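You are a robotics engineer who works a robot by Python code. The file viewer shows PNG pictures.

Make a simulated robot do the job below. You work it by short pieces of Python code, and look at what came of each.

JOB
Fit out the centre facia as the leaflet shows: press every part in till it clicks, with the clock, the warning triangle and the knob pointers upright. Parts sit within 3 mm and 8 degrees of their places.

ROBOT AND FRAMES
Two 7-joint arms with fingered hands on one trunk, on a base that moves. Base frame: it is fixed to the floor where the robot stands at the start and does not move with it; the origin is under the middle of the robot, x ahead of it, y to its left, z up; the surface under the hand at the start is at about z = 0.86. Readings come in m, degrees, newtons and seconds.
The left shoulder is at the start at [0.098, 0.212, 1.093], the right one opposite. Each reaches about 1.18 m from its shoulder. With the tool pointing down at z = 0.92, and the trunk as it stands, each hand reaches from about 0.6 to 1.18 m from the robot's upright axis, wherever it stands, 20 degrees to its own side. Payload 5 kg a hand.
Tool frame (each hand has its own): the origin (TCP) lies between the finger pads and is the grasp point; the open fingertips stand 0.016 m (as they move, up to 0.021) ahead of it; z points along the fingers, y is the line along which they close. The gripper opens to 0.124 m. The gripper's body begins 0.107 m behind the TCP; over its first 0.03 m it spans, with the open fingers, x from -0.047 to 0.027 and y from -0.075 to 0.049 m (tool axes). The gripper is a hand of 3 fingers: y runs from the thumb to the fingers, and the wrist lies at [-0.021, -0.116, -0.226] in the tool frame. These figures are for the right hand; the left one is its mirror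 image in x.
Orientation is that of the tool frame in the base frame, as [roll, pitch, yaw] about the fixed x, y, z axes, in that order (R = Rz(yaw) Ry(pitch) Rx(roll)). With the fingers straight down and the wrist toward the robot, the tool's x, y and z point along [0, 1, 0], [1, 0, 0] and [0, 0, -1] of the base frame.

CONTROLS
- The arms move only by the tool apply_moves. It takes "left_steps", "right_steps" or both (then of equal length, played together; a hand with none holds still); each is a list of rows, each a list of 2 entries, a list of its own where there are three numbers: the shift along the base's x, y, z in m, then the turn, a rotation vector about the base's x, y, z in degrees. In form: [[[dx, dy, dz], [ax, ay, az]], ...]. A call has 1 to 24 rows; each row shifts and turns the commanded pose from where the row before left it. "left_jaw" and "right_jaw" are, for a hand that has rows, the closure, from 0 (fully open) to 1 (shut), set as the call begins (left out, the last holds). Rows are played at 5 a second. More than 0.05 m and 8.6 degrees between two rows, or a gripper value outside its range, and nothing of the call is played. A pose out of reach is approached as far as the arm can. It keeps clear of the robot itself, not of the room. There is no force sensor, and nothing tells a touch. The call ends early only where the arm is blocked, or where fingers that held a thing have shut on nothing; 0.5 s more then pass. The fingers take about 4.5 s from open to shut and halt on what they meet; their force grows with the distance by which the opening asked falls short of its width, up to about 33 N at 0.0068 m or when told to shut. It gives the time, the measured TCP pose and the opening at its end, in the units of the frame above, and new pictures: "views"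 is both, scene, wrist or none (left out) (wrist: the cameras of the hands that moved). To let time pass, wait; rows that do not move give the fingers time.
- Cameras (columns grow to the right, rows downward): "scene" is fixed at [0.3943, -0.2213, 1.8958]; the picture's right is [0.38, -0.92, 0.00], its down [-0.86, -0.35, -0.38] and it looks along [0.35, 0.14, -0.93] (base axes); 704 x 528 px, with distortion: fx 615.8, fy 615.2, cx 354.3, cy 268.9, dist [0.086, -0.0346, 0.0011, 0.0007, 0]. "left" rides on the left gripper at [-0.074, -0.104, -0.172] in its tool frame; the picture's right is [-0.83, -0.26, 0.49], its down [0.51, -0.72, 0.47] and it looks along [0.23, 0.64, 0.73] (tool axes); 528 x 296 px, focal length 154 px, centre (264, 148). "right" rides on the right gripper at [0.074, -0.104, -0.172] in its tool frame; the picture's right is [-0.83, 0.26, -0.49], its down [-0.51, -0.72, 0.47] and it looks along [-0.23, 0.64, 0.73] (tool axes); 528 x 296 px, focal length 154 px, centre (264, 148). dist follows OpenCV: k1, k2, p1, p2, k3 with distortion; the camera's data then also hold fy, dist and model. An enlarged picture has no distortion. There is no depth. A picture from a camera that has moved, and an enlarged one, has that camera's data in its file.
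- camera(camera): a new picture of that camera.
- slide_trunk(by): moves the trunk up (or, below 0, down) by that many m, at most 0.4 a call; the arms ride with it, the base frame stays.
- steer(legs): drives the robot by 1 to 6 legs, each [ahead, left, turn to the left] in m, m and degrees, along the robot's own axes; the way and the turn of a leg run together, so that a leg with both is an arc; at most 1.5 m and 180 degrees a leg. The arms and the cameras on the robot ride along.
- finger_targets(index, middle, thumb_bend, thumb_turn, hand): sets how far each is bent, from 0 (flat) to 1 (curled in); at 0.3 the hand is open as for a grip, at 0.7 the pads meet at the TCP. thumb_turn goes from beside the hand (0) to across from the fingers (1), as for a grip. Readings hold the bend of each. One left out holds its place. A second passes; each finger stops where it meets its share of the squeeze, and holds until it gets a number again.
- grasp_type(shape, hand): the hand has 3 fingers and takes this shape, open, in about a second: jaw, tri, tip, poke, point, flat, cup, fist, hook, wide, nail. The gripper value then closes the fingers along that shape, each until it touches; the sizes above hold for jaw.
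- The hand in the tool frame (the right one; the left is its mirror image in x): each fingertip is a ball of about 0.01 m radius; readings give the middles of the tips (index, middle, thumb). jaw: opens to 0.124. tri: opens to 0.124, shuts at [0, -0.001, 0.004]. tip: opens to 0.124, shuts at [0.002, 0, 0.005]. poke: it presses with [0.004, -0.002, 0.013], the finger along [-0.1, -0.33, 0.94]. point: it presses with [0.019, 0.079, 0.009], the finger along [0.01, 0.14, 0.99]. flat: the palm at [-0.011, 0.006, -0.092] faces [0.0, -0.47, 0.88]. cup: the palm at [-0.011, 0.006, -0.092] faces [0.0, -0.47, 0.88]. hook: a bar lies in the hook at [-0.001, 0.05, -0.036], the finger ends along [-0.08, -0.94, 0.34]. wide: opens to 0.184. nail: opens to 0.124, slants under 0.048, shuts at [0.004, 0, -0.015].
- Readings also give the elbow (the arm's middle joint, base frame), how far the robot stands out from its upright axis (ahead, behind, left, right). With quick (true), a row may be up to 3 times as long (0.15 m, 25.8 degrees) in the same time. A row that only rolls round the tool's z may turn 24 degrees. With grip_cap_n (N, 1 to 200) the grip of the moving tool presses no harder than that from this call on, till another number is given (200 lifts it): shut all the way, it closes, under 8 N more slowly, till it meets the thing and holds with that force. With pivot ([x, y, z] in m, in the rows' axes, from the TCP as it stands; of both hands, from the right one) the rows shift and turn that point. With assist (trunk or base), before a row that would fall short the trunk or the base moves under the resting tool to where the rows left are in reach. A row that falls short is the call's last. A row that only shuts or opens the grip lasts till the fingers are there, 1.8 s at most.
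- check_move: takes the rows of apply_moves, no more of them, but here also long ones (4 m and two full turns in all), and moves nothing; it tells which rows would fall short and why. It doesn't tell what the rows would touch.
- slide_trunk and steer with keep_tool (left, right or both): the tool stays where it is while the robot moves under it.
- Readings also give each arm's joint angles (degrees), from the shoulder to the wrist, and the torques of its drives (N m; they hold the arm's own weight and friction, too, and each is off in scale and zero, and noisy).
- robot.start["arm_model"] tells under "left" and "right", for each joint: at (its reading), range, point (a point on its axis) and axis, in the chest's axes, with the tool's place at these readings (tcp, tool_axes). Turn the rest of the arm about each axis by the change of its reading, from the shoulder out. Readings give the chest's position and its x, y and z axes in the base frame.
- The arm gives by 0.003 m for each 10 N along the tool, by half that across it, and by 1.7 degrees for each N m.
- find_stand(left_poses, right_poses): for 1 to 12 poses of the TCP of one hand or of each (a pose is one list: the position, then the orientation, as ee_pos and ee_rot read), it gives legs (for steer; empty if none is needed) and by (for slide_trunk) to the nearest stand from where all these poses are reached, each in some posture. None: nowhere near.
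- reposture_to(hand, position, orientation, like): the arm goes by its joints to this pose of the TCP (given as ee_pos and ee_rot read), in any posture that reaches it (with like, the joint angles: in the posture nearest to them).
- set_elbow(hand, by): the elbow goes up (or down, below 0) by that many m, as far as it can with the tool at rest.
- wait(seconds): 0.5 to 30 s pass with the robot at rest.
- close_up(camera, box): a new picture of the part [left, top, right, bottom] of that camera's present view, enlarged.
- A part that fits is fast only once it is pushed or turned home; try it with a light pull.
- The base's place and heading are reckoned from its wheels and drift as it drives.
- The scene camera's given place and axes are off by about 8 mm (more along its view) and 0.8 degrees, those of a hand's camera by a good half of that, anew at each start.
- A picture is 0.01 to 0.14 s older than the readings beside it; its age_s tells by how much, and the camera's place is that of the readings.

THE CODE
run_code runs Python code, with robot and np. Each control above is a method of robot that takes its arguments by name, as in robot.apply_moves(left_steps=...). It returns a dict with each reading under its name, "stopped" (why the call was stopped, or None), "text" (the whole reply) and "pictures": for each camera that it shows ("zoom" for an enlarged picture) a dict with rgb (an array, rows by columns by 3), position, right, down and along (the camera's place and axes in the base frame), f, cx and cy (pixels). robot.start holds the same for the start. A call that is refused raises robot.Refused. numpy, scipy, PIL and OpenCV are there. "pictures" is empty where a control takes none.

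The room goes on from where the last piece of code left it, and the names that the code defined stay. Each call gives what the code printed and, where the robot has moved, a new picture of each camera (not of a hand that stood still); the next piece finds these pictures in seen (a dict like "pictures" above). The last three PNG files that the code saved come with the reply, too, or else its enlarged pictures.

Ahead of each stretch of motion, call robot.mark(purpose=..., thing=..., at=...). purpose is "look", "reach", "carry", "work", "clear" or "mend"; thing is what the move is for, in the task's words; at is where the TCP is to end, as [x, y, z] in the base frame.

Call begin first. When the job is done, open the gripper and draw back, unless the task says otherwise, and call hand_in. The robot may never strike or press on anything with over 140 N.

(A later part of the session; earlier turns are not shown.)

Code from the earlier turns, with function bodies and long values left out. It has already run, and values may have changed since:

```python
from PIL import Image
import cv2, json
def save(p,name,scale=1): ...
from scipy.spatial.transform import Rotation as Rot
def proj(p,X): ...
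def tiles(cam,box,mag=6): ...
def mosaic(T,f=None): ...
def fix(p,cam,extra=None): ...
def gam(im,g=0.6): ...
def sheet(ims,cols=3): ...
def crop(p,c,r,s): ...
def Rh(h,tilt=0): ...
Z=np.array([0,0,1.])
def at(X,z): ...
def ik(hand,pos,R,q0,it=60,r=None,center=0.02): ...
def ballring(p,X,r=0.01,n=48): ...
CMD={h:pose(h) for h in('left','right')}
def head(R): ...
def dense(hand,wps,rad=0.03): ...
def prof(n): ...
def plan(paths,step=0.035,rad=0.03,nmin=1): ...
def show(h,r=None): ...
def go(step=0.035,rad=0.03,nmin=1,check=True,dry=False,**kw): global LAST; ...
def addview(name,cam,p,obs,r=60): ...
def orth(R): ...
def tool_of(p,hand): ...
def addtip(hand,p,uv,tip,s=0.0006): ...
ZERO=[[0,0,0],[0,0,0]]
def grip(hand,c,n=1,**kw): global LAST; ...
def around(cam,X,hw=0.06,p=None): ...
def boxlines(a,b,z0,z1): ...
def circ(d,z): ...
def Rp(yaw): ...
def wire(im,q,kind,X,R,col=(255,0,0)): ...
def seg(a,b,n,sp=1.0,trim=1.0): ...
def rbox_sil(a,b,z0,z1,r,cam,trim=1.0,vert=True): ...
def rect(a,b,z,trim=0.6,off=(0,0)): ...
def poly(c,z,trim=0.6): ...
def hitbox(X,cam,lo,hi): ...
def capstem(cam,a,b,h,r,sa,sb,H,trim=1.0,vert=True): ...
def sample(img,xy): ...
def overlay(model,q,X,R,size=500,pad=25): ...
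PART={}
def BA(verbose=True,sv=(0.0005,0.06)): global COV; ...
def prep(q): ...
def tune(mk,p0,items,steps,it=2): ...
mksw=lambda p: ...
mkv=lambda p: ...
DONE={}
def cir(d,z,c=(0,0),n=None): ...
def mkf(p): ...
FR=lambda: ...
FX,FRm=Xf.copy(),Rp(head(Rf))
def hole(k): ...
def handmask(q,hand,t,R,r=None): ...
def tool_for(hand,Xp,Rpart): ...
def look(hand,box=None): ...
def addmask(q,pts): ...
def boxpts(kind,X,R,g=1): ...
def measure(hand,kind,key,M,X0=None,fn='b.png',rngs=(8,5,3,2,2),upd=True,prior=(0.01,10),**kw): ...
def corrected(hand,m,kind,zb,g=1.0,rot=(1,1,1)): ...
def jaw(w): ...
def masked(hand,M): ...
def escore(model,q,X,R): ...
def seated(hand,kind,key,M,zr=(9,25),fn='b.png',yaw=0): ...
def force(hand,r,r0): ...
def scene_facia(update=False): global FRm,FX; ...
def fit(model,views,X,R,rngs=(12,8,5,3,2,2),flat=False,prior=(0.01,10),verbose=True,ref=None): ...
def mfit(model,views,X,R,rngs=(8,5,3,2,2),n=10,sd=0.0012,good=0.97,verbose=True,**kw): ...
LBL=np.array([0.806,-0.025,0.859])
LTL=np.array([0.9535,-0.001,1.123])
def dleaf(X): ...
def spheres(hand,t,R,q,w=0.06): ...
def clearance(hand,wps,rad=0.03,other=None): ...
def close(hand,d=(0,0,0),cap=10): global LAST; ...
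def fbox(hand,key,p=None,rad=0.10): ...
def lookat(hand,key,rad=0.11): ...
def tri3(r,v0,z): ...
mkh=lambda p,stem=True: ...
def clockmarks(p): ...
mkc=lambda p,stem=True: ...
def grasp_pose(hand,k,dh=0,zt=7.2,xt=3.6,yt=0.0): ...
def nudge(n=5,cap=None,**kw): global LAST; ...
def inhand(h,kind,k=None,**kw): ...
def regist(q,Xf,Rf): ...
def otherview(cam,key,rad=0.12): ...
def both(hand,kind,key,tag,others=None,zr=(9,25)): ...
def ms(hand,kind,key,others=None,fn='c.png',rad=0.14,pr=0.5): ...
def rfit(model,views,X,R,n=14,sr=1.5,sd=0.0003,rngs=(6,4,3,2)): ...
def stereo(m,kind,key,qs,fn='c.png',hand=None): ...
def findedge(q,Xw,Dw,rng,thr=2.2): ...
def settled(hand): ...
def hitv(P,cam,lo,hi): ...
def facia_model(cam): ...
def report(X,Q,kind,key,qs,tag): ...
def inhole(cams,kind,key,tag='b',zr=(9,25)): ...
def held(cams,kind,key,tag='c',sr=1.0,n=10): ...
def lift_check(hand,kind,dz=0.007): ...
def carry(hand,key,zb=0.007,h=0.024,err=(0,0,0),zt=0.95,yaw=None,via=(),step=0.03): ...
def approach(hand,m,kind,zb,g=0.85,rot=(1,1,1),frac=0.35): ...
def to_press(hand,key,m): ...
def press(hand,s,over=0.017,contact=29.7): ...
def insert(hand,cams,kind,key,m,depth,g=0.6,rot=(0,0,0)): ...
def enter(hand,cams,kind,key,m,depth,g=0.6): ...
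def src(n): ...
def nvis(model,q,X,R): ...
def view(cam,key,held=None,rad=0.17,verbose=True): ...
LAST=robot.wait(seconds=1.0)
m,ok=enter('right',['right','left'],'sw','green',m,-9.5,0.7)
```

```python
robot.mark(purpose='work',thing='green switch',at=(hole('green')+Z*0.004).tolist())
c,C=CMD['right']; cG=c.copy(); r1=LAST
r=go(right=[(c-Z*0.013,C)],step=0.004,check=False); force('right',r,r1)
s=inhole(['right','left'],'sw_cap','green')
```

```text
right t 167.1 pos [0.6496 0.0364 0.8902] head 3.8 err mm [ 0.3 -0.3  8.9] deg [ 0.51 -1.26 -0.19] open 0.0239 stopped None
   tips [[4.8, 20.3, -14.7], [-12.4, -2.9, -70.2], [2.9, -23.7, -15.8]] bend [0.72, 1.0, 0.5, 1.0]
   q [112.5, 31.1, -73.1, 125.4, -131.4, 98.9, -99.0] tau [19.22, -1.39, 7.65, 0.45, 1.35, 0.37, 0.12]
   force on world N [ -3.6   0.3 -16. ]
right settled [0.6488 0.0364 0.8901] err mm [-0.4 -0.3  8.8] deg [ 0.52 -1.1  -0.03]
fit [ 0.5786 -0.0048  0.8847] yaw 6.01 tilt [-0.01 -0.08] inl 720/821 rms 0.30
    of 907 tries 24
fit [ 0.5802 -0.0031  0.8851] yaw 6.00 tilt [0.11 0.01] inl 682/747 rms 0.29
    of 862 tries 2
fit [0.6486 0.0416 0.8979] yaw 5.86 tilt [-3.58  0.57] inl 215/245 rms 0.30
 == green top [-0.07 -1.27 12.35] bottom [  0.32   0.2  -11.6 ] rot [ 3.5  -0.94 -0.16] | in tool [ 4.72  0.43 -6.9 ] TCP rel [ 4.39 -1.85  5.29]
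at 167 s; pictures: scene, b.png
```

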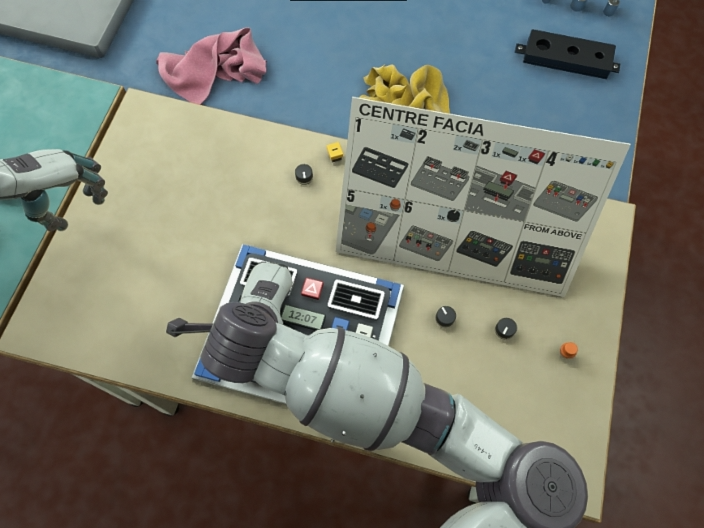

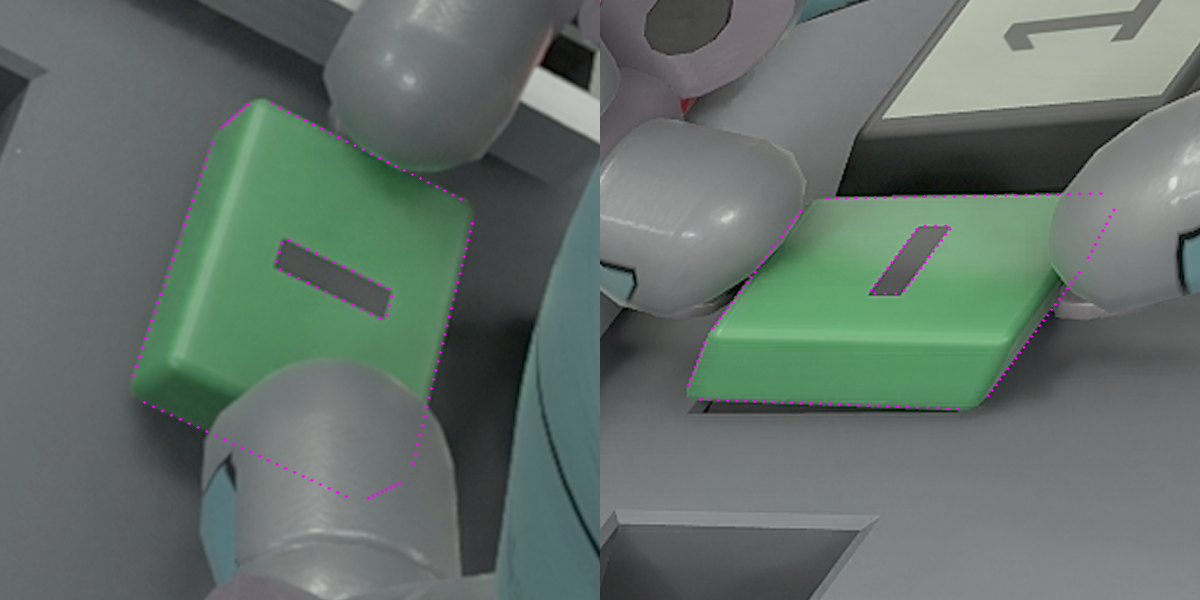

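```python
c,C=CMD['right']
go(right=[(cG+Z*0.003,C)],step=0.008,check=False,right_jaw=jaw(0.029))
s=inhole(['right','left'],'sw_cap','green')
```

```text
right t 168.2 pos [0.6501 0.037  0.8964] head 3.9 err mm [ 0.8  0.3 -0.9] deg [ 0.24 -0.17 -0.05] open 0.0291 stopped None
   tips [[4.8, 23.7, -14.6], [-12.1, -3.3, -64.6], [2.9, -27.2, -16.2]] bend [0.71, 0.96, 0.5, 1.0]
   q [113.1, 30.8, -72.6, 124.9, -129.6, 99.6, -99.4] tau [27.56, -2.71, 16.7, 0.05, -1.31, -0.14, 0.44]
right settled [0.6482 0.0371 0.8961] err mm [-1.1  0.4 -1.1] deg [0.18 0.01 0.03]
fit [ 0.5782 -0.004   0.8849] yaw 5.98 tilt [ 0.12 -0.13] inl 799/890 rms 0.30
    of 979 tries 24
fit [ 0.5796 -0.0042  0.8863] yaw 5.98 tilt [0.07 0.09] inl 688/732 rms 0.28
    of 883 tries 2
fit [0.6496 0.0415 0.8976] yaw 5.61 tilt [-0.26 -0.58] inl 256/263 rms 0.29
 == green top [ 0.18 -0.32 12.09] bottom [ -0.05  -0.18 -11.91] rot [ 0.32  0.56 -0.39] | in tool [ 4.32  1.67 -0.68] TCP rel [ 4.42 -2.15 11.31]
at 168 s; pictures: scene, right, b.png
```

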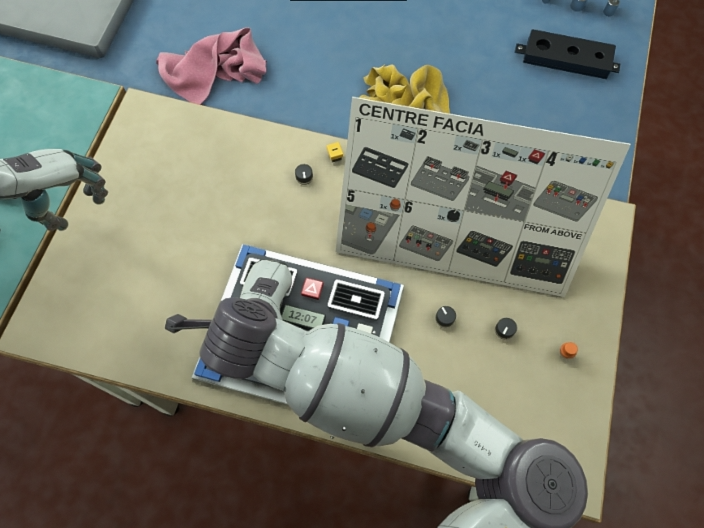

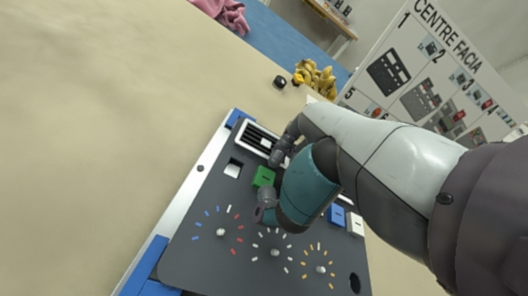

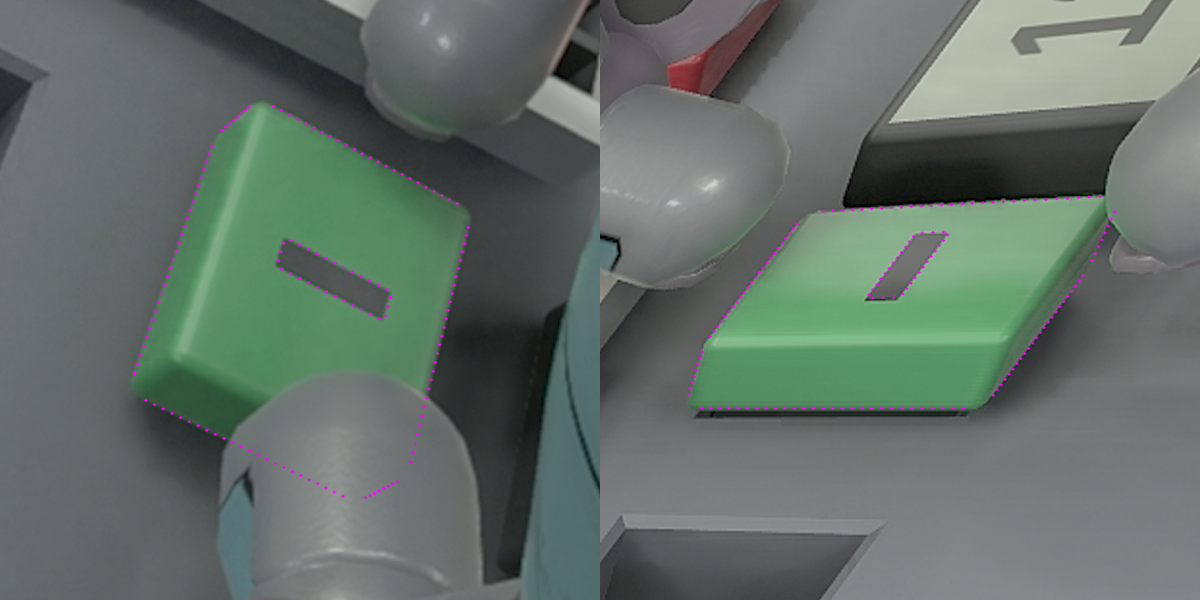

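```python
t,R=s['t'],s['R']; ims=[]; KK=[]
for P in([4.8,21,-4],[2.9,-18,-4]):
    for q in s['qs']:
        X=t+R@np.array(P)/1e3; u=proj(q,X)[0]; sc=np.linalg.norm(proj(q,X+R[:,1]*0.012)[0]-u); k=crop(q,u,max(sc,50),250/max(sc,50)); im=gam(k['rgb']).copy(); KK.append(k)
        for dx in(-4,4):
          for z,col in((-2,(255,0,0)),(-4,(0,0,255))):
            for dy in(-2,0,2):
                a=proj(k,t+R@np.array([P[0]+dx,P[1]+dy,z])/1e3)[0]; cv2.circle(im,tuple(int(b) for b in a),2,col,-1)
        ims.append(im)
Image.fromarray(sheet(ims,2)).save('a.png')
```

```text
at 168 s; pictures: a.png
```

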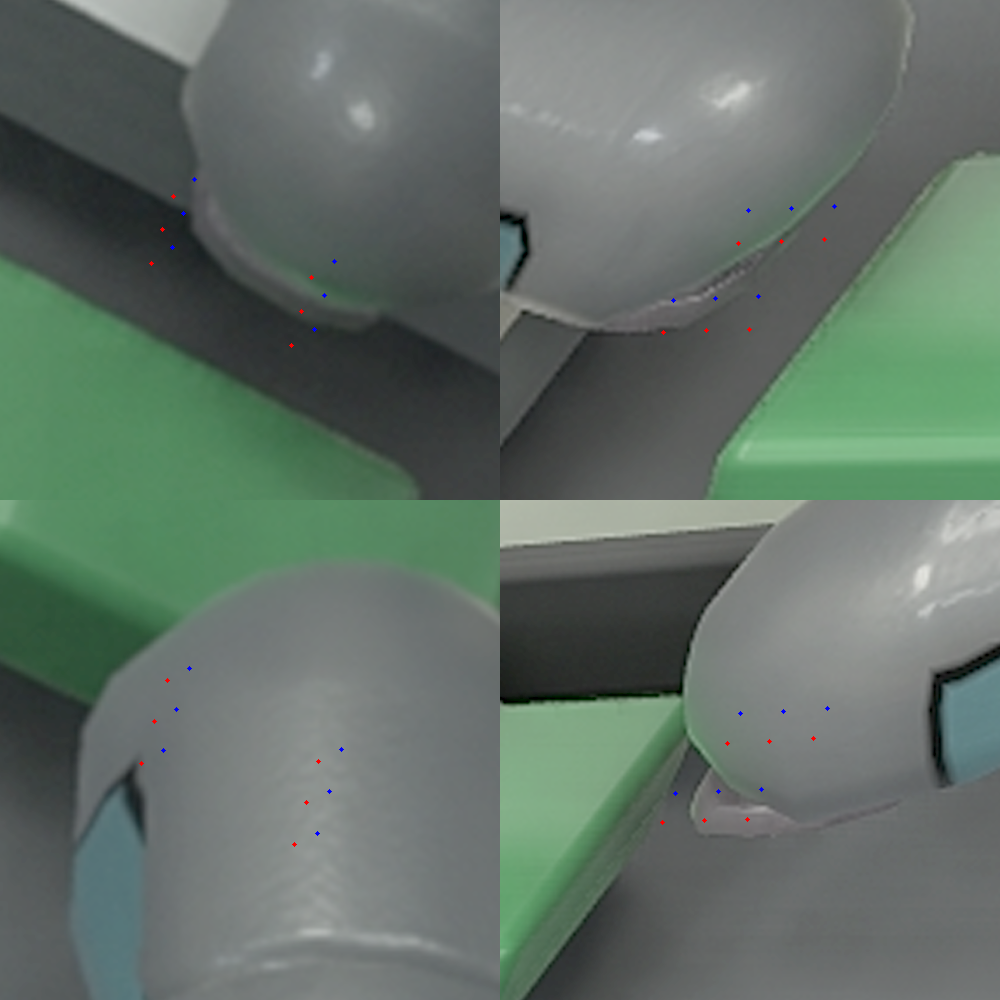

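```python
def npress(hand,dz,w=0.012):
    global LAST
    c,C=CMD[hand]; r1=LAST; rows=plan({hand:[(c-Z*dz,C)]},0.005,0.03,1)[hand+'_steps']
    LAST=robot.apply_moves(**{hand+'_steps':[ZERO]*4+rows,hand+'_jaw':jaw(w)},grip_cap_n=200); CMD[hand]=(c-Z*dz,C); show(hand); force(hand,LAST,r1); return c
cUp=npress('right',0.015)
s=inhole(['right','left'],'sw_cap','green')
```

```text
right t 171.2 pos [0.6502 0.0364 0.8939] head 3.7 err mm [ 0.9 -0.3 11.6] deg [ 0.56 -0.55 -0.27] open 0.0145 stopped None
   tips [[4.9, 16.2, -15.4], [-13.1, -4.4, -57.2], [2.5, -17.2, -17.2]] bend [0.74, 0.93, 0.5, 1.0]
   q [112.6, 30.9, -72.9, 124.9, -130.6, 99.0, -99.0] tau [18.99, -3.45, 7.27, 0.14, 1.23, 0.11, 0.13]
   force on world N [ -2.6   1.8 -16.8]
right settled [0.6487 0.037  0.8923] err mm [-0.5  0.3 10.1] deg [ 0.5  -0.5  -0.18]
fit [ 0.5784 -0.0046  0.8851] yaw 6.03 tilt [0.04 0.04] inl 743/834 rms 0.30
    of 914 tries 24
fit [ 0.5798 -0.0036  0.8851] yaw 6.11 tilt [ 0.12 -0.09] inl 719/761 rms 0.30
    of 879 tries 2
fit [0.6498 0.0415 0.8964] yaw 6.33 tilt [-0.15 -1.18] inl 184/202 rms 0.26
 == green top [ 0.17 -0.06 10.87] bottom [ -0.31   0.05 -13.13] rot [0.28 1.16 0.34] | in tool [ 4.02  1.43 -3.39] TCP rel [ 4.01 -1.66  7.34]
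at 171 s; pictures: scene, right, b.png
```

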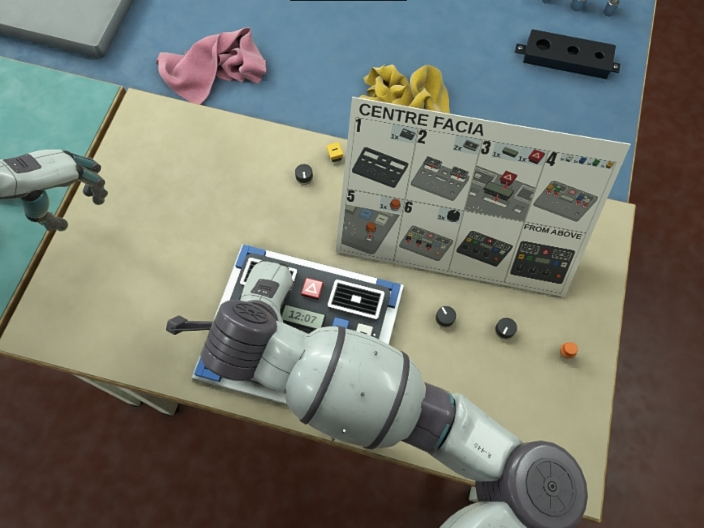

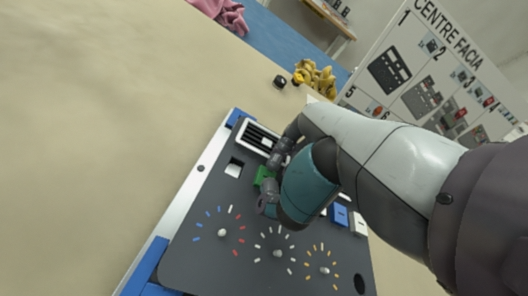

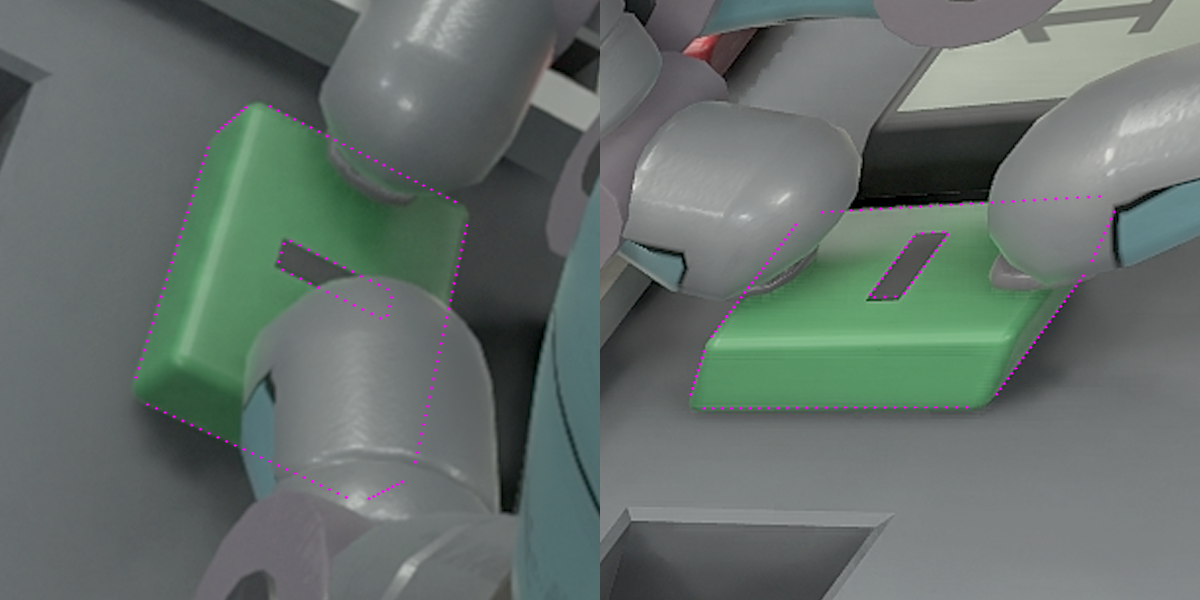

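```python
DONE['green']='sw'
def rows_to(hand,wps,step=0.005,rad=0.002,pre=0,post=0,**kw):
    global LAST
    rows=plan({hand:wps},step,rad,1)[hand+'_steps']
    LAST=robot.apply_moves(**{hand+'_steps':[ZERO]*pre+rows+[ZERO]*post},**kw); CMD[hand]=(np.array(wps[-1][0]),wps[-1][1]); show(hand)
    if LAST['stopped']: print(LAST['text'])
    return LAST
c,C=CMD['right']
go(right=[(cUp-Z*0.001,C)],step=0.01,check=False); rF=LAST
rows_to('right',[(cUp-Z*0.0062,C)],pre=3,right_jaw=jaw(0.027)); force('right',LAST,rF)
s=inhole(['right','left'],'sw_cap','green')
```

```text
right t 172.0 pos [0.6501 0.0365 0.8966] head 4.0 err mm [ 0.8 -0.2  0.3] deg [ 0.14 -0.18  0.05] open 0.0094 stopped stopped in row 2 (right hand): the held thing left the tool; the commanded pose is now the measured one
   tips [[5.5, 17.2, -13.6], [-12.5, -5.9, -57.9], [3.4, -15.9, -17.2]] bend [0.73, 0.94, 0.5, 1.0]
   q [113.2, 30.8, -72.7, 124.7, -129.6, 99.4, -99.5] tau [28.6, -2.72, 16.58, 0.09, -1.2, -0.11, 0.42]
time_s: 172.0
left_ee_pos: [0.6785, 0.3979, 0.9627]
left_ee_rot: [179.8, 0.1, 70.1]
left_opening: 0.0517
left_shape: jaw
left_bend: [0.53, 0.53, 0.53, 1.0]
left_fingertips: [[-0.0099, 0.0351, 0.004], [0.015, 0.0358, 0.0054], [-0.0006, -0.0356, 0.0041]]
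left_joint angles: [148.9, 81.4, -103.1, 116.3, -92.9, 61.4, -162.8]
left_joint torques: [19.0, -8.32, 10.75, 0.72, -0.06, -0.91, 0.0]
left_elbow: [0.1981, 0.6775, 1.1279]
right_ee_pos: [0.6501, 0.0365, 0.8966]
right_ee_rot: [-179.2, -1.8, 94.0]
right_opening: 0.0094
right_shape: nail
right_bend: [0.73, 0.94, 0.5, 1.0]
right_fingertips: [[0.0055, 0.0172, -0.0136], [-0.0125, -0.0059, -0.0579], [0.0034, -0.0159, -0.0172]]
right_joint angles: [113.2, 30.8, -72.7, 124.7, -129.6, 99.4, -99.5]
right_joint torques: [28.6, -2.72, 16.58, 0.09, -1.2, -0.11, 0.42]
right_elbow: [0.5182, -0.427, 1.0109]
right joints allow a turn about the tool's z of: [300.0, -60.0]
trunk travel left (down, up): [-0.282, 0.281]
robot x, y, heading: [-0.0027, 0.0009, -0.2]
stands out: [0.765, 0.296, 0.761, 0.51]
chest position: [0.0823, -0.0009, 1.105]
chest axes: [[0.8111, 0.0001, -0.5849], [-0.0001, 1.0, 0.0001], [0.5849, 0.0, 0.8111]]
stopped in row 2 (right hand): the held thing left the tool; the commanded pose is now the measured one
right t 173.7 pos [0.6486 0.0366 0.8949] head 4.0 err mm [-0.7 -0.1  3.8] deg [ 0.14 -0.28  0.04] open 0.0276 stopped None
   tips [[4.2, 22.3, -14.7], [-13.2, -4.4, -57.4], [3.3, -23.4, -16.7]] bend [0.71, 0.93, 0.5, 1.0]
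   q [113.0, 30.8, -72.9, 124.7, -130.0, 99.2, -99.4] tau [25.91, -1.52, 14.97, 0.7, -0.68, -0.05, 0.36]
   force on world N [-0.7 -0.1 -3.4]
right settled [0.6501 0.0379 0.8944] err mm [0.8 1.3 3.3] deg [ 0.16 -0.15  0.16]
fit [ 0.5785 -0.0038  0.8859] yaw 6.16 tilt [ 0.01 -0.04] inl 740/843 rms 0.30
    of 913 tries 24
fit [ 0.5778 -0.002   0.8861] yaw 6.03 tilt [ 0.09 -0.07] inl 669/720 rms 0.29
    of 875 tries 2
fit [0.6498 0.0415 0.8964] yaw 6.20 tilt [-0.09 -0.87] inl 234/245 rms 0.26
 == green top [ 0.16 -0.06 10.82] bottom [ -0.2    0.02 -13.18] rot [0.18 0.86 0.2 ] | in tool [ 4.13  0.04 -2.26] TCP rel [ 4.21 -0.27  8.43]
at 174 s; pictures: scene, right, b.png
```

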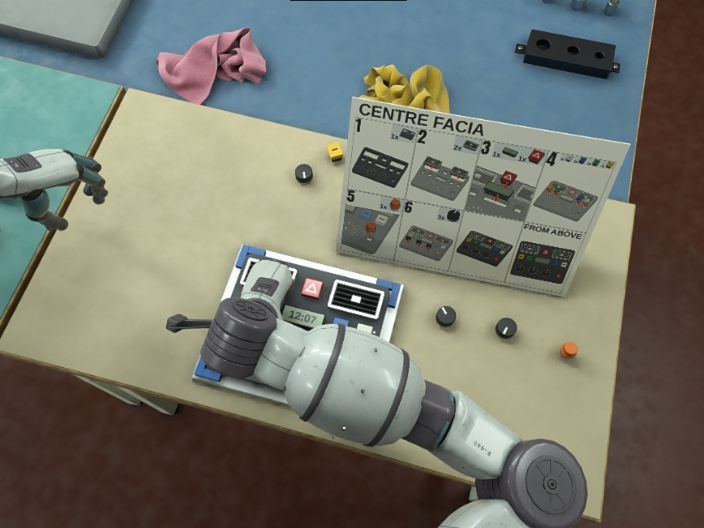

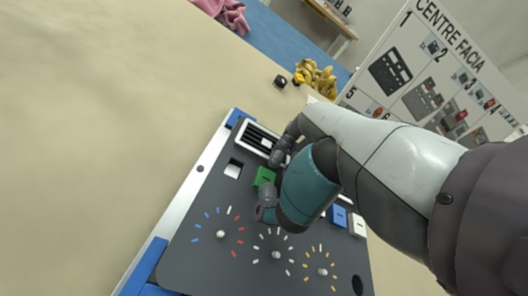

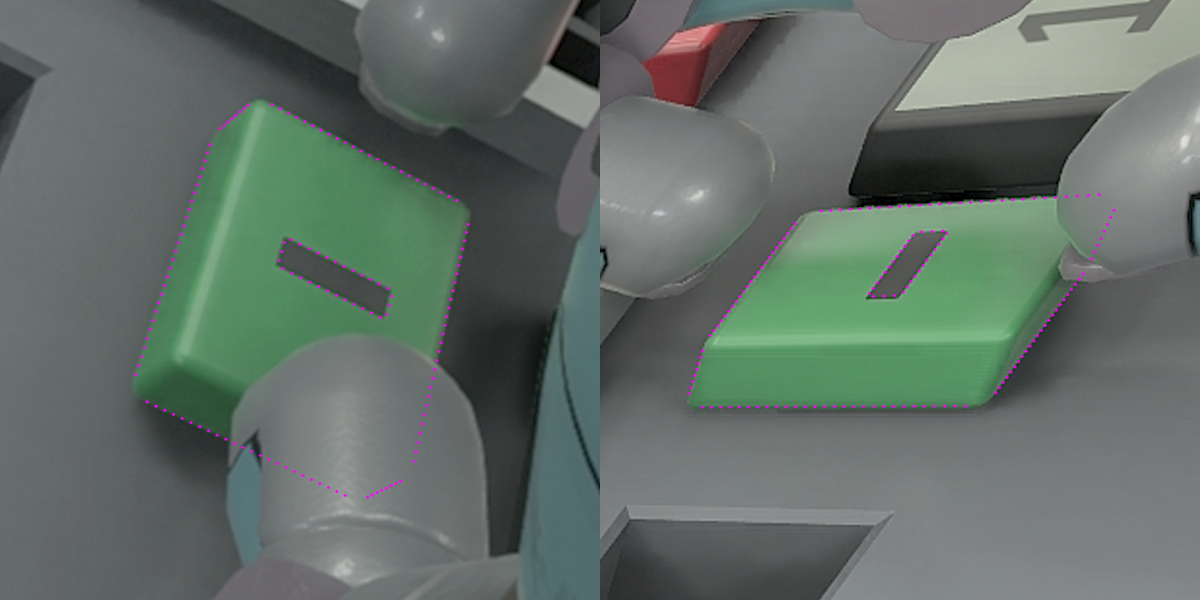

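```python
c,C=CMD['right']
c=c+np.array([0.8,-0.2,0.3])/1e3; C=Rot.from_rotvec(np.radians([0.14,-0.18,0.05])).as_matrix()@C; CMD['right']=(c,C)
V=FRm[:,1]; U=FRm[:,0]
rows_to('right',[(c+Z*0.003-V*0.0018,C),(c-V*0.0025-Z*0.0005,C)],step=0.002,rad=0.001); force('right',LAST,rF)
s=inhole(['right','left'],'sw_cap','green')
```

```text
right t 174.7 pos [0.648  0.0366 0.8927] head 4.0 err mm [0.4 0.4 1.8] deg [ 0.   -0.1  -0.01] open 0.0273 stopped None
   tips [[4.3, 23.9, -15.2], [-13.2, -4.4, -57.4], [3.3, -23.4, -16.7]] bend [0.71, 0.93, 0.5, 1.0]
   q [112.9, 30.9, -73.0, 125.1, -130.0, 99.3, -99.2] tau [26.1, -0.81, 15.31, 0.49, -0.86, -0.18, 0.4]
   force on world N [ 0.   0.  -3.3]
right settled [0.6487 0.0374 0.8931] err mm [1.1 1.2 2.2] deg [ 0.05  0.01 -0.07]
fit [ 0.5794 -0.0034  0.8856] yaw 5.96 tilt [-0.  -0.1] inl 740/841 rms 0.30
    of 913 tries 24
fit [ 0.5778 -0.0019  0.8862] yaw 6.03 tilt [ 0.1  -0.06] inl 670/728 rms 0.28
    of 874 tries 1
fit [0.6498 0.0415 0.8963] yaw 6.29 tilt [-0.13 -0.86] inl 237/254 rms 0.29
 == green top [ 0.14 -0.05 10.8 ] bottom [ -0.21   0.04 -13.19] rot [0.22 0.84 0.29] | in tool [ 4.67  2.6  -3.3 ] TCP rel [ 4.61 -2.85  7.4 ]
at 175 s; pictures: scene, b.png
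```

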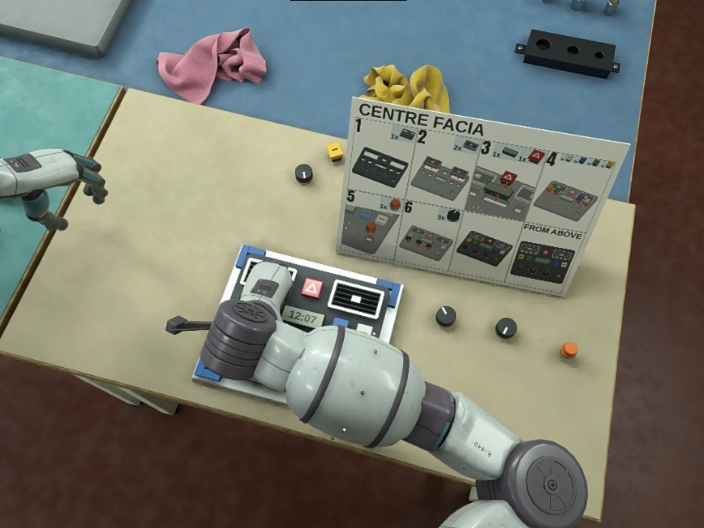

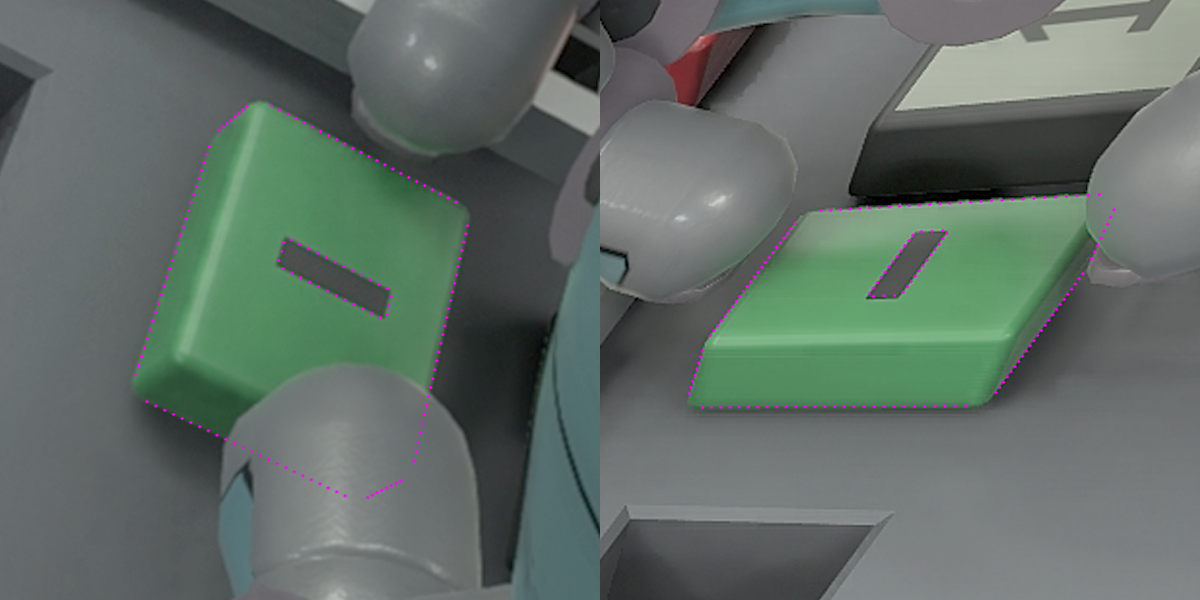

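```python
grip('right',1.0,n=1,grip_cap_n=8); force('right',LAST,rF)
s=inhole(['right','left'],'sw_cap','green')
```

```text
right t 175.9 pos [0.6479 0.0361 0.8918] head 3.8 err mm [ 0.3 -0.1  0.9] deg [ 0.   -0.1  -0.21] open 0.0251 stopped None
   tips [[4.7, 21.5, -14.9], [-13.5, -4.9, -62.7], [2.5, -23.2, -17.2]] bend [0.72, 0.96, 0.5, 1.0]
   q [112.9, 30.9, -73.0, 125.0, -130.1, 99.3, -99.2] tau [26.71, -2.27, 15.46, 0.76, -1.04, -0.16, 0.39]
   force on world N [-0.1  0.3 -2.2]
right settled [0.6467 0.037  0.8911] err mm [-0.9  0.8  0.3] deg [-0.02  0.06 -0.14]
fit [ 0.5771 -0.0036  0.8845] yaw 5.94 tilt [ 0.04 -0.02] inl 731/828 rms 0.29
    of 908 tries 24
fit [ 0.5778 -0.002   0.8861] yaw 6.04 tilt [ 0.1  -0.06] inl 658/719 rms 0.27
    of 870 tries 1
fit [0.6498 0.0415 0.8964] yaw 6.19 tilt [ 0.16 -0.94] inl 227/250 rms 0.30
 == green top [ 0.14 -0.07 10.84] bottom [ -0.26  -0.1  -13.15] rot [-0.06  0.95  0.19] | in tool [ 4.92  2.33 -4.05] TCP rel [ 4.85 -2.63  6.68]
at 176 s; pictures: scene, b.png
```

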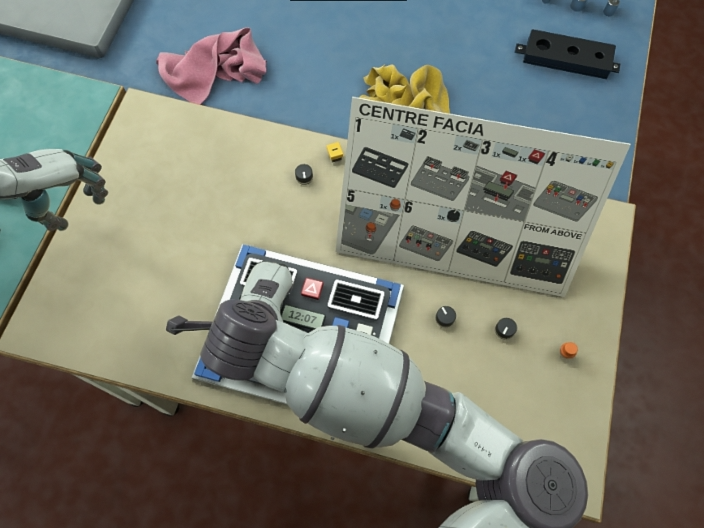

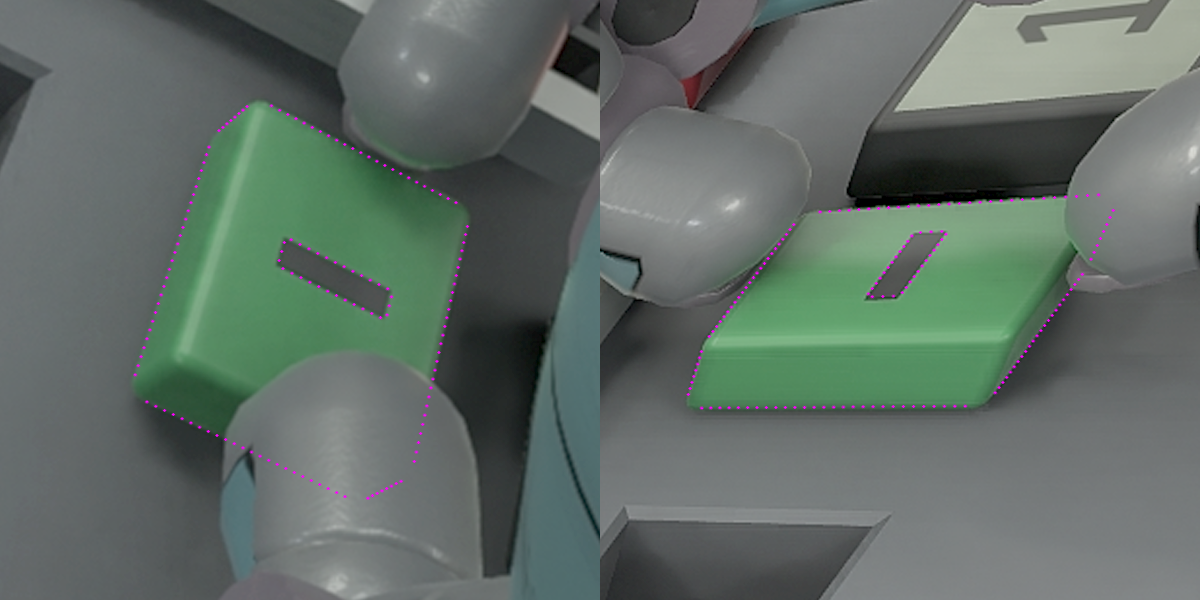

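```python
c,C=CMD['right']
rows_to('right',[(c+Z*0.004,C)],step=0.003); force('right',LAST,rF)
s=inhole(['right','left'],'sw_cap','green')
```

```text
right t 176.8 pos [0.6471 0.0363 0.8922] head 4.0 err mm [-0.5  0.1 -2.7] deg [-0.01  0.1  -0.  ] open 0.024 stopped None
   tips [[4.7, 21.5, -14.9], [-12.0, -3.7, -69.5], [2.5, -23.2, -17.2]] bend [0.72, 1.0, 0.5, 1.0]
   q [113.0, 30.8, -72.9, 125.0, -129.9, 99.4, -99.2] tau [29.06, -3.58, 18.89, 0.84, -1.51, -0.51, 0.47]
   force on world N [-0.3  1.1  3.2]
right settled [0.6475 0.0383 0.8924] err mm [-0.1  2.1 -2.4] deg [-0.01  0.12 -0.01]
fit [ 0.5782 -0.0026  0.8852] yaw 6.18 tilt [-0.01 -0.07] inl 744/836 rms 0.29
    of 907 tries 24
fit [ 0.5775 -0.0014  0.8861] yaw 6.17 tilt [ 0.1  -0.07] inl 680/729 rms 0.28
    of 864 tries 1
fit [0.6498 0.0415 0.8964] yaw 6.22 tilt [ 0.02 -1.  ] inl 228/250 rms 0.29
 == green top [ 0.15 -0.07 10.84] bottom [ -0.27  -0.04 -13.15] rot [0.09 0.99 0.22] | in tool [ 4.79  2.31 -3.54] TCP rel [ 4.74 -2.62  7.2 ]
at 177 s; pictures: scene, b.png
```

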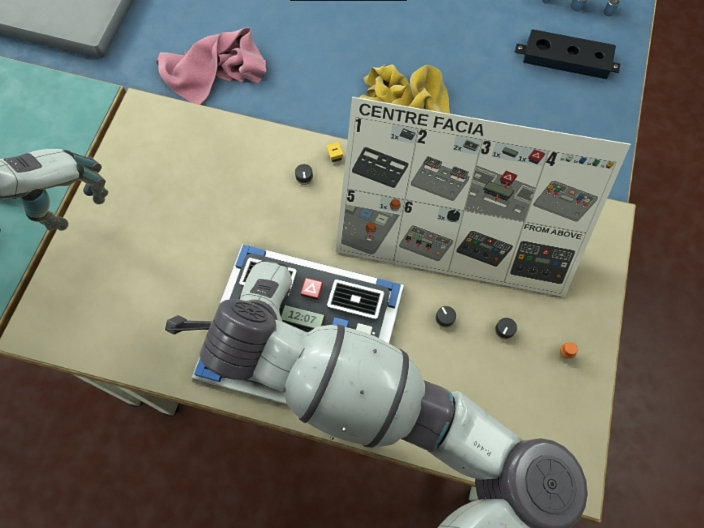

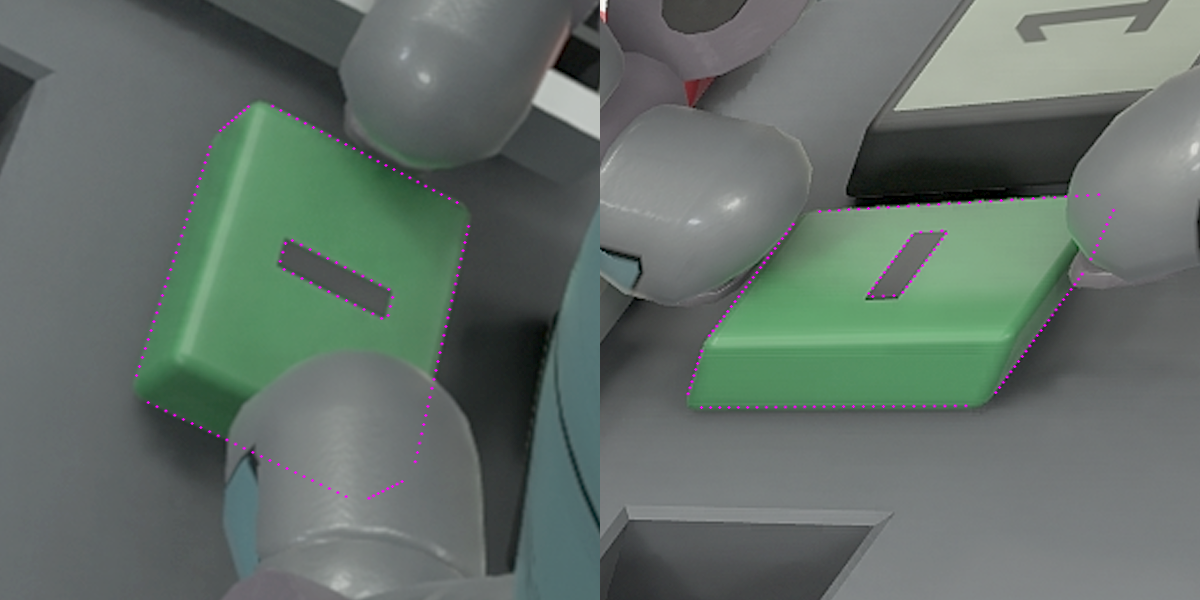

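```python
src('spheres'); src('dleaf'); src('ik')
GY,RY=grasp_pose('right','yellow',-90,zt=-7.0,xt=-4.3,yt=1.3); print(GY,head(RY),PART['yellow'][0])
c,C=CMD['right']
W=[(at(c,0.935),C),(np.array([0.80,0.11,0.945]),Rh(-32)),(at(GY,0.94)+[0,0.004,0],RY),(at(GY,0.897),RY)]
clearance('right',W); go(right=W,dry=True,step=0.04);
```

```text
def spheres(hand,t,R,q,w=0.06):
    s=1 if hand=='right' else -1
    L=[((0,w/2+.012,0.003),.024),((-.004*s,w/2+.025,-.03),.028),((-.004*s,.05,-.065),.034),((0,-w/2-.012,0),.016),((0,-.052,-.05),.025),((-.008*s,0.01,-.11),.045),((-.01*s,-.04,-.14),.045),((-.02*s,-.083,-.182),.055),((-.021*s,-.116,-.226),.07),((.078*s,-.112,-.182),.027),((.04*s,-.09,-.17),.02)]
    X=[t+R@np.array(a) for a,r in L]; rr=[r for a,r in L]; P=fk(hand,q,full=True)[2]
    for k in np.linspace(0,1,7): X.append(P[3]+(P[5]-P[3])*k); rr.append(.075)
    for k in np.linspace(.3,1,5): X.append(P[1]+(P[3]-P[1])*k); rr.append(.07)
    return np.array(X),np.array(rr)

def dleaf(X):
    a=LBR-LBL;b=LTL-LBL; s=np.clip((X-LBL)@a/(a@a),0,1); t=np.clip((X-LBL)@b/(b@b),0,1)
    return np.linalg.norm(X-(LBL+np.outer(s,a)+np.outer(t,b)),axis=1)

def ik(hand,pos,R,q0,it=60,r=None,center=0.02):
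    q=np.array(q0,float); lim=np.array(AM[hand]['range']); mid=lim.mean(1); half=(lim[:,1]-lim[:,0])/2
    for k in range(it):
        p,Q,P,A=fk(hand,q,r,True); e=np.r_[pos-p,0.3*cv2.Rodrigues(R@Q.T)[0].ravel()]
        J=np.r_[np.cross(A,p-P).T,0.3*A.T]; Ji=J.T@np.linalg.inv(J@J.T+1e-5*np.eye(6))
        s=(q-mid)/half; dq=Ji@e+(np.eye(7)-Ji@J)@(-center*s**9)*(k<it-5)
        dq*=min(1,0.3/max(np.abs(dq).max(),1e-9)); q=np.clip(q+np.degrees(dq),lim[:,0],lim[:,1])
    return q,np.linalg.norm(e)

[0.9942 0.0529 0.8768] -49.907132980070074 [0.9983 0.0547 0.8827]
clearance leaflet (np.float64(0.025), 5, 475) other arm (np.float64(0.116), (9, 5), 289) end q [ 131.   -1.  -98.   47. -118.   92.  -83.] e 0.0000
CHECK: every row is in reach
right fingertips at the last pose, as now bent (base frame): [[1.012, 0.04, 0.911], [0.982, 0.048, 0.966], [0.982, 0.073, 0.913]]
at 177 s; pictures: scene
```

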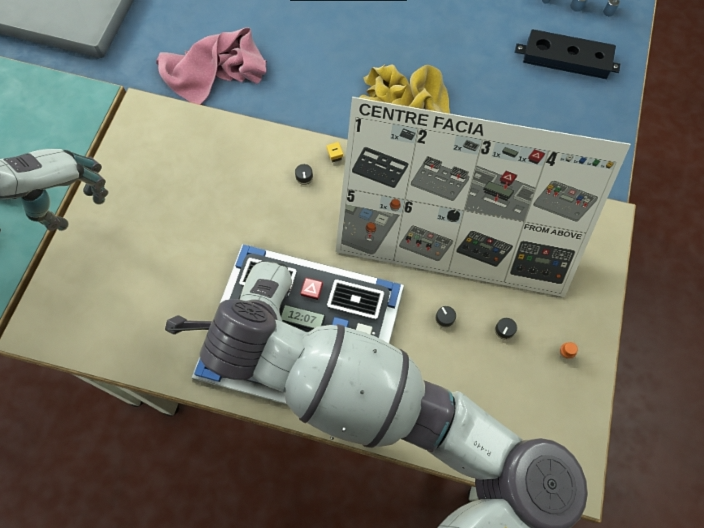

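```python
ML=mosaic(tiles('left',[270,0,400,75])); qL=fix(ML,'left'); im=qL['rgb'].copy()
q,e=ik('right',GY,RY,[131,-1,-98,47,-118,92,-83]); S,rr=spheres('right',GY,RY,q,0.03)
for P,r_ in zip(S[:9],rr):
    for a in proj(qL,ballring(qL,P,r_)): cv2.circle(im,tuple(int(b) for b in a),1,(255,0,255),-1)
for a in proj(qL,np.array([LBL+(LTL-LBL)*k for k in np.linspace(0,1,40)])): cv2.circle(im,tuple(int(b) for b in a),2,(255,0,0),-1)
Image.fromarray(im).resize((im.shape[1]*3//2,im.shape[0]*3//2)).save('a.png')
MR=mosaic(tiles('right',[255,0,420,125])); qR=fix(MR,'right'); im=qR['rgb'].copy()
for a in proj(qR,np.array([LBL+(LTL-LBL)*k for k in np.linspace(0,1,40)])): cv2.circle(im,tuple(int(b) for b in a),2,(255,0,0),-1)
Image.fromarray(im).save('b.png')
W=[(at(c,0.935),C),(np.array([0.80,0.125,0.945]),Rh(-32)),(np.array([0.975,0.105,0.94]),RY),(at(GY,0.915),RY),(at(GY,0.897),RY)]
clearance('right',W);
```

```text
clearance leaflet (np.float64(0.048), 6, 578) other arm (np.float64(0.102), (9, 5), 289) end q [ 131.   -1.  -98.   47. -117.   92.  -83.] e 0.0000
at 177 s; pictures: a.png, b.png
```

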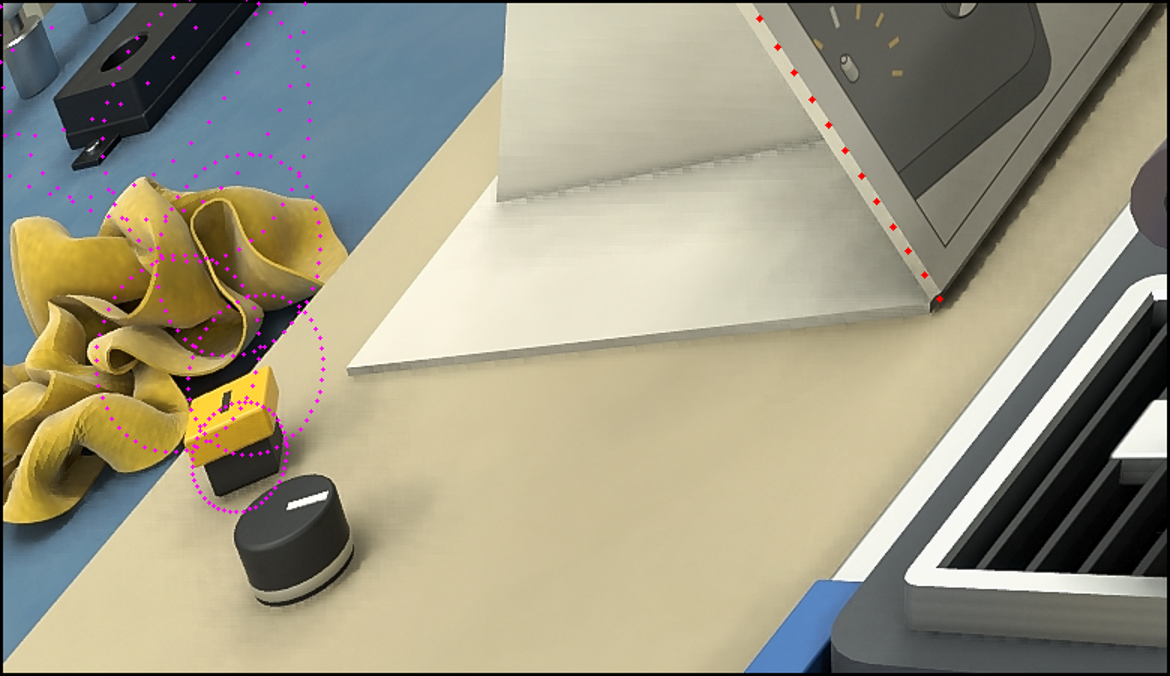

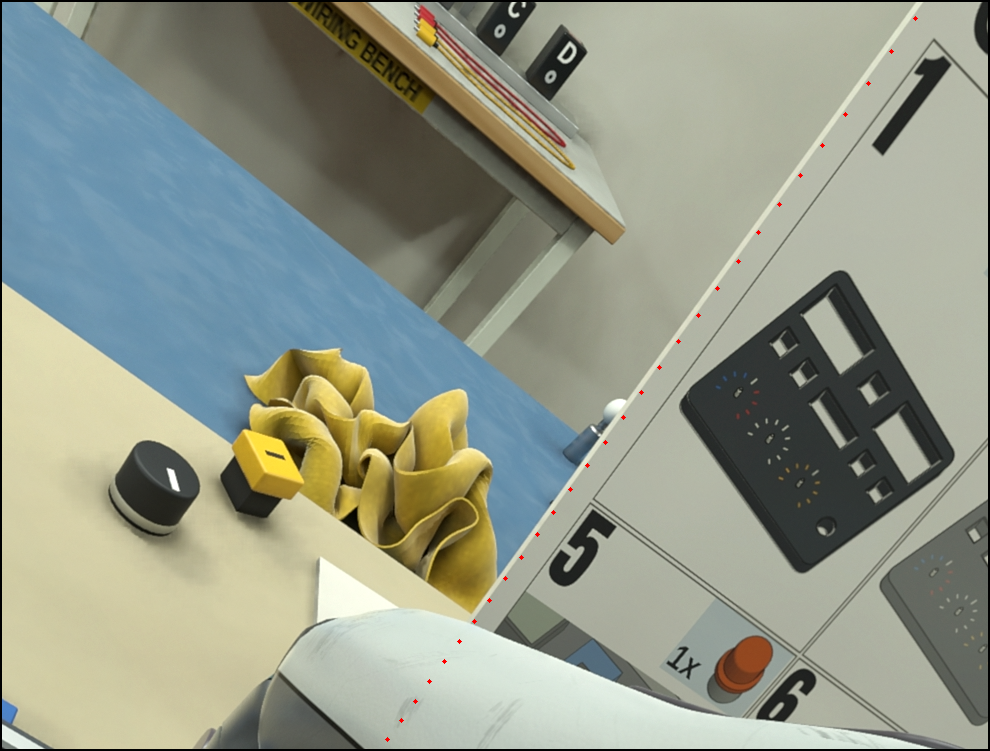

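```python
robot.mark(purpose='reach',thing='yellow switch',at=GY.tolist())
W=[(at(c,0.935),C),(np.array([0.80,0.125,0.945]),Rh(-32)),(np.array([0.975,0.105,0.94]),RY),(at(GY,0.92),RY),(at(GY,0.893),RY)]
rows=plan({'right':W},0.036,0.03,1); print(len(rows['right_steps'])); t_=robot.check_move(**rows)['text']; assert 'every row' in t_
rows_to('right',W,step=0.036,rad=0.03,pre=2,right_jaw=jaw(0.032))
m=inhand('right','sw','yellow')
```

```text
16
right t 181.6 pos [0.991  0.0548 0.8938] head -50.0 err mm [-3.2  1.9  0.8] deg [-0.05  0.22 -0.09] open 0.0321 stopped None
   tips [[3.8, 25.8, -14.2], [-13.4, -3.6, -56.7], [3.0, -26.5, -17.4]] bend [0.7, 0.93, 0.5, 1.0]
   q [130.7, -0.9, -97.2, 46.4, -118.1, 92.7, -83.5] tau [38.8, -1.02, 12.96, -2.4, -1.51, 0.2, 0.43]
right settled [0.9907 0.0555 0.8934] err mm [-3.5  2.6  0.4] deg [0.08 0.38 0.04]
fit [0.9961 0.0523 0.8816] yaw 41.60 tilt [-2.28 -1.93] inl 126/151 rms 0.30
 in tool [ 2.14  5.95 11.83] slip [-2.34  4.95 18.14]
at 182 s; pictures: scene, right, right.png
```

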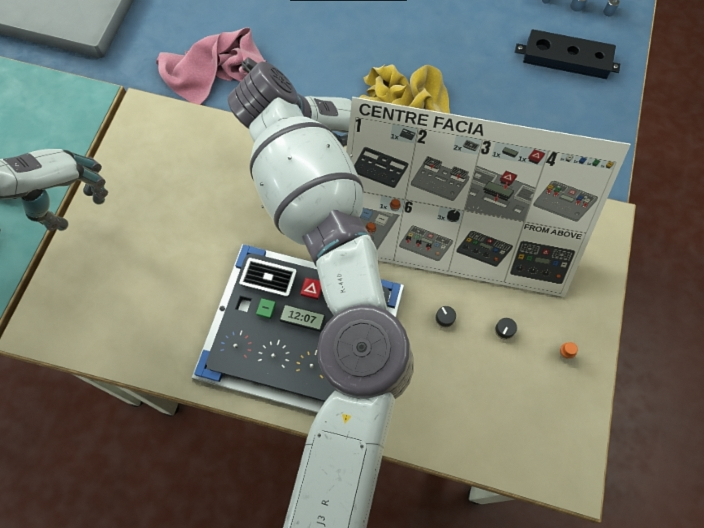

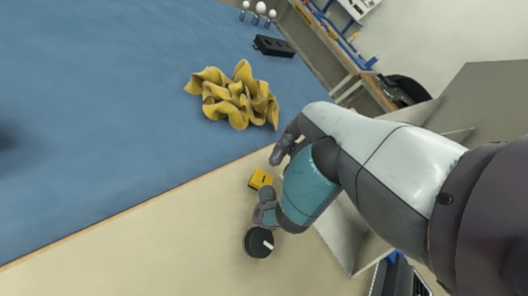

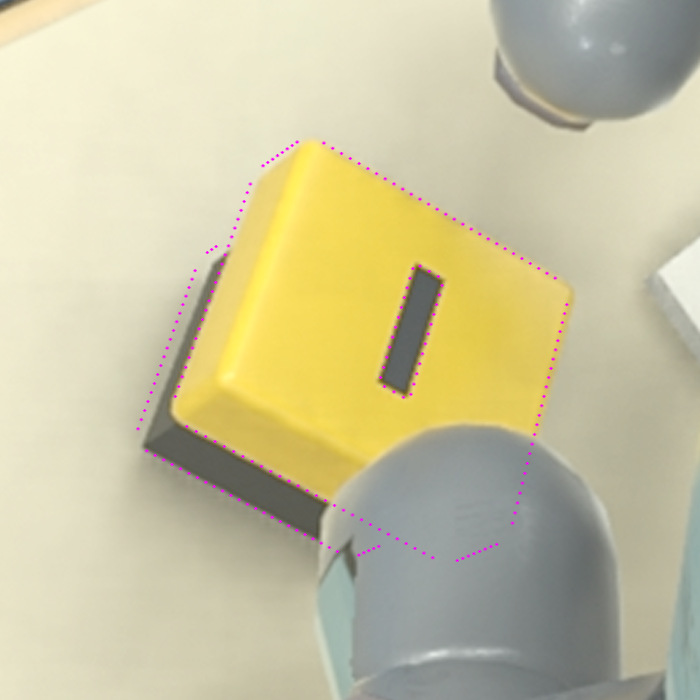

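```python
m=inhand('right','sw','yellow',flat=True)
MA=mosaic(tiles('right',[215,205,303,275])); QA=fix(MA,'right'); save(QA,'a.png',2)
QAL=fix(mosaic(tiles('left',[260,35,348,84])),'left'); save(QAL,'b.png',2)
```

```text
right settled [0.9907 0.0555 0.8934] err mm [-3.5  2.6  0.4] deg [0.08 0.38 0.04]
fit [0.9961 0.0521 0.8813] yaw 40.09 tilt [0. 0.] inl 147/156 rms 0.19
 in tool [ 2.05  6.08 12.09] slip [-0.09  0.14  0.26]
at 182 s; pictures: right.png, a.png, b.png
```

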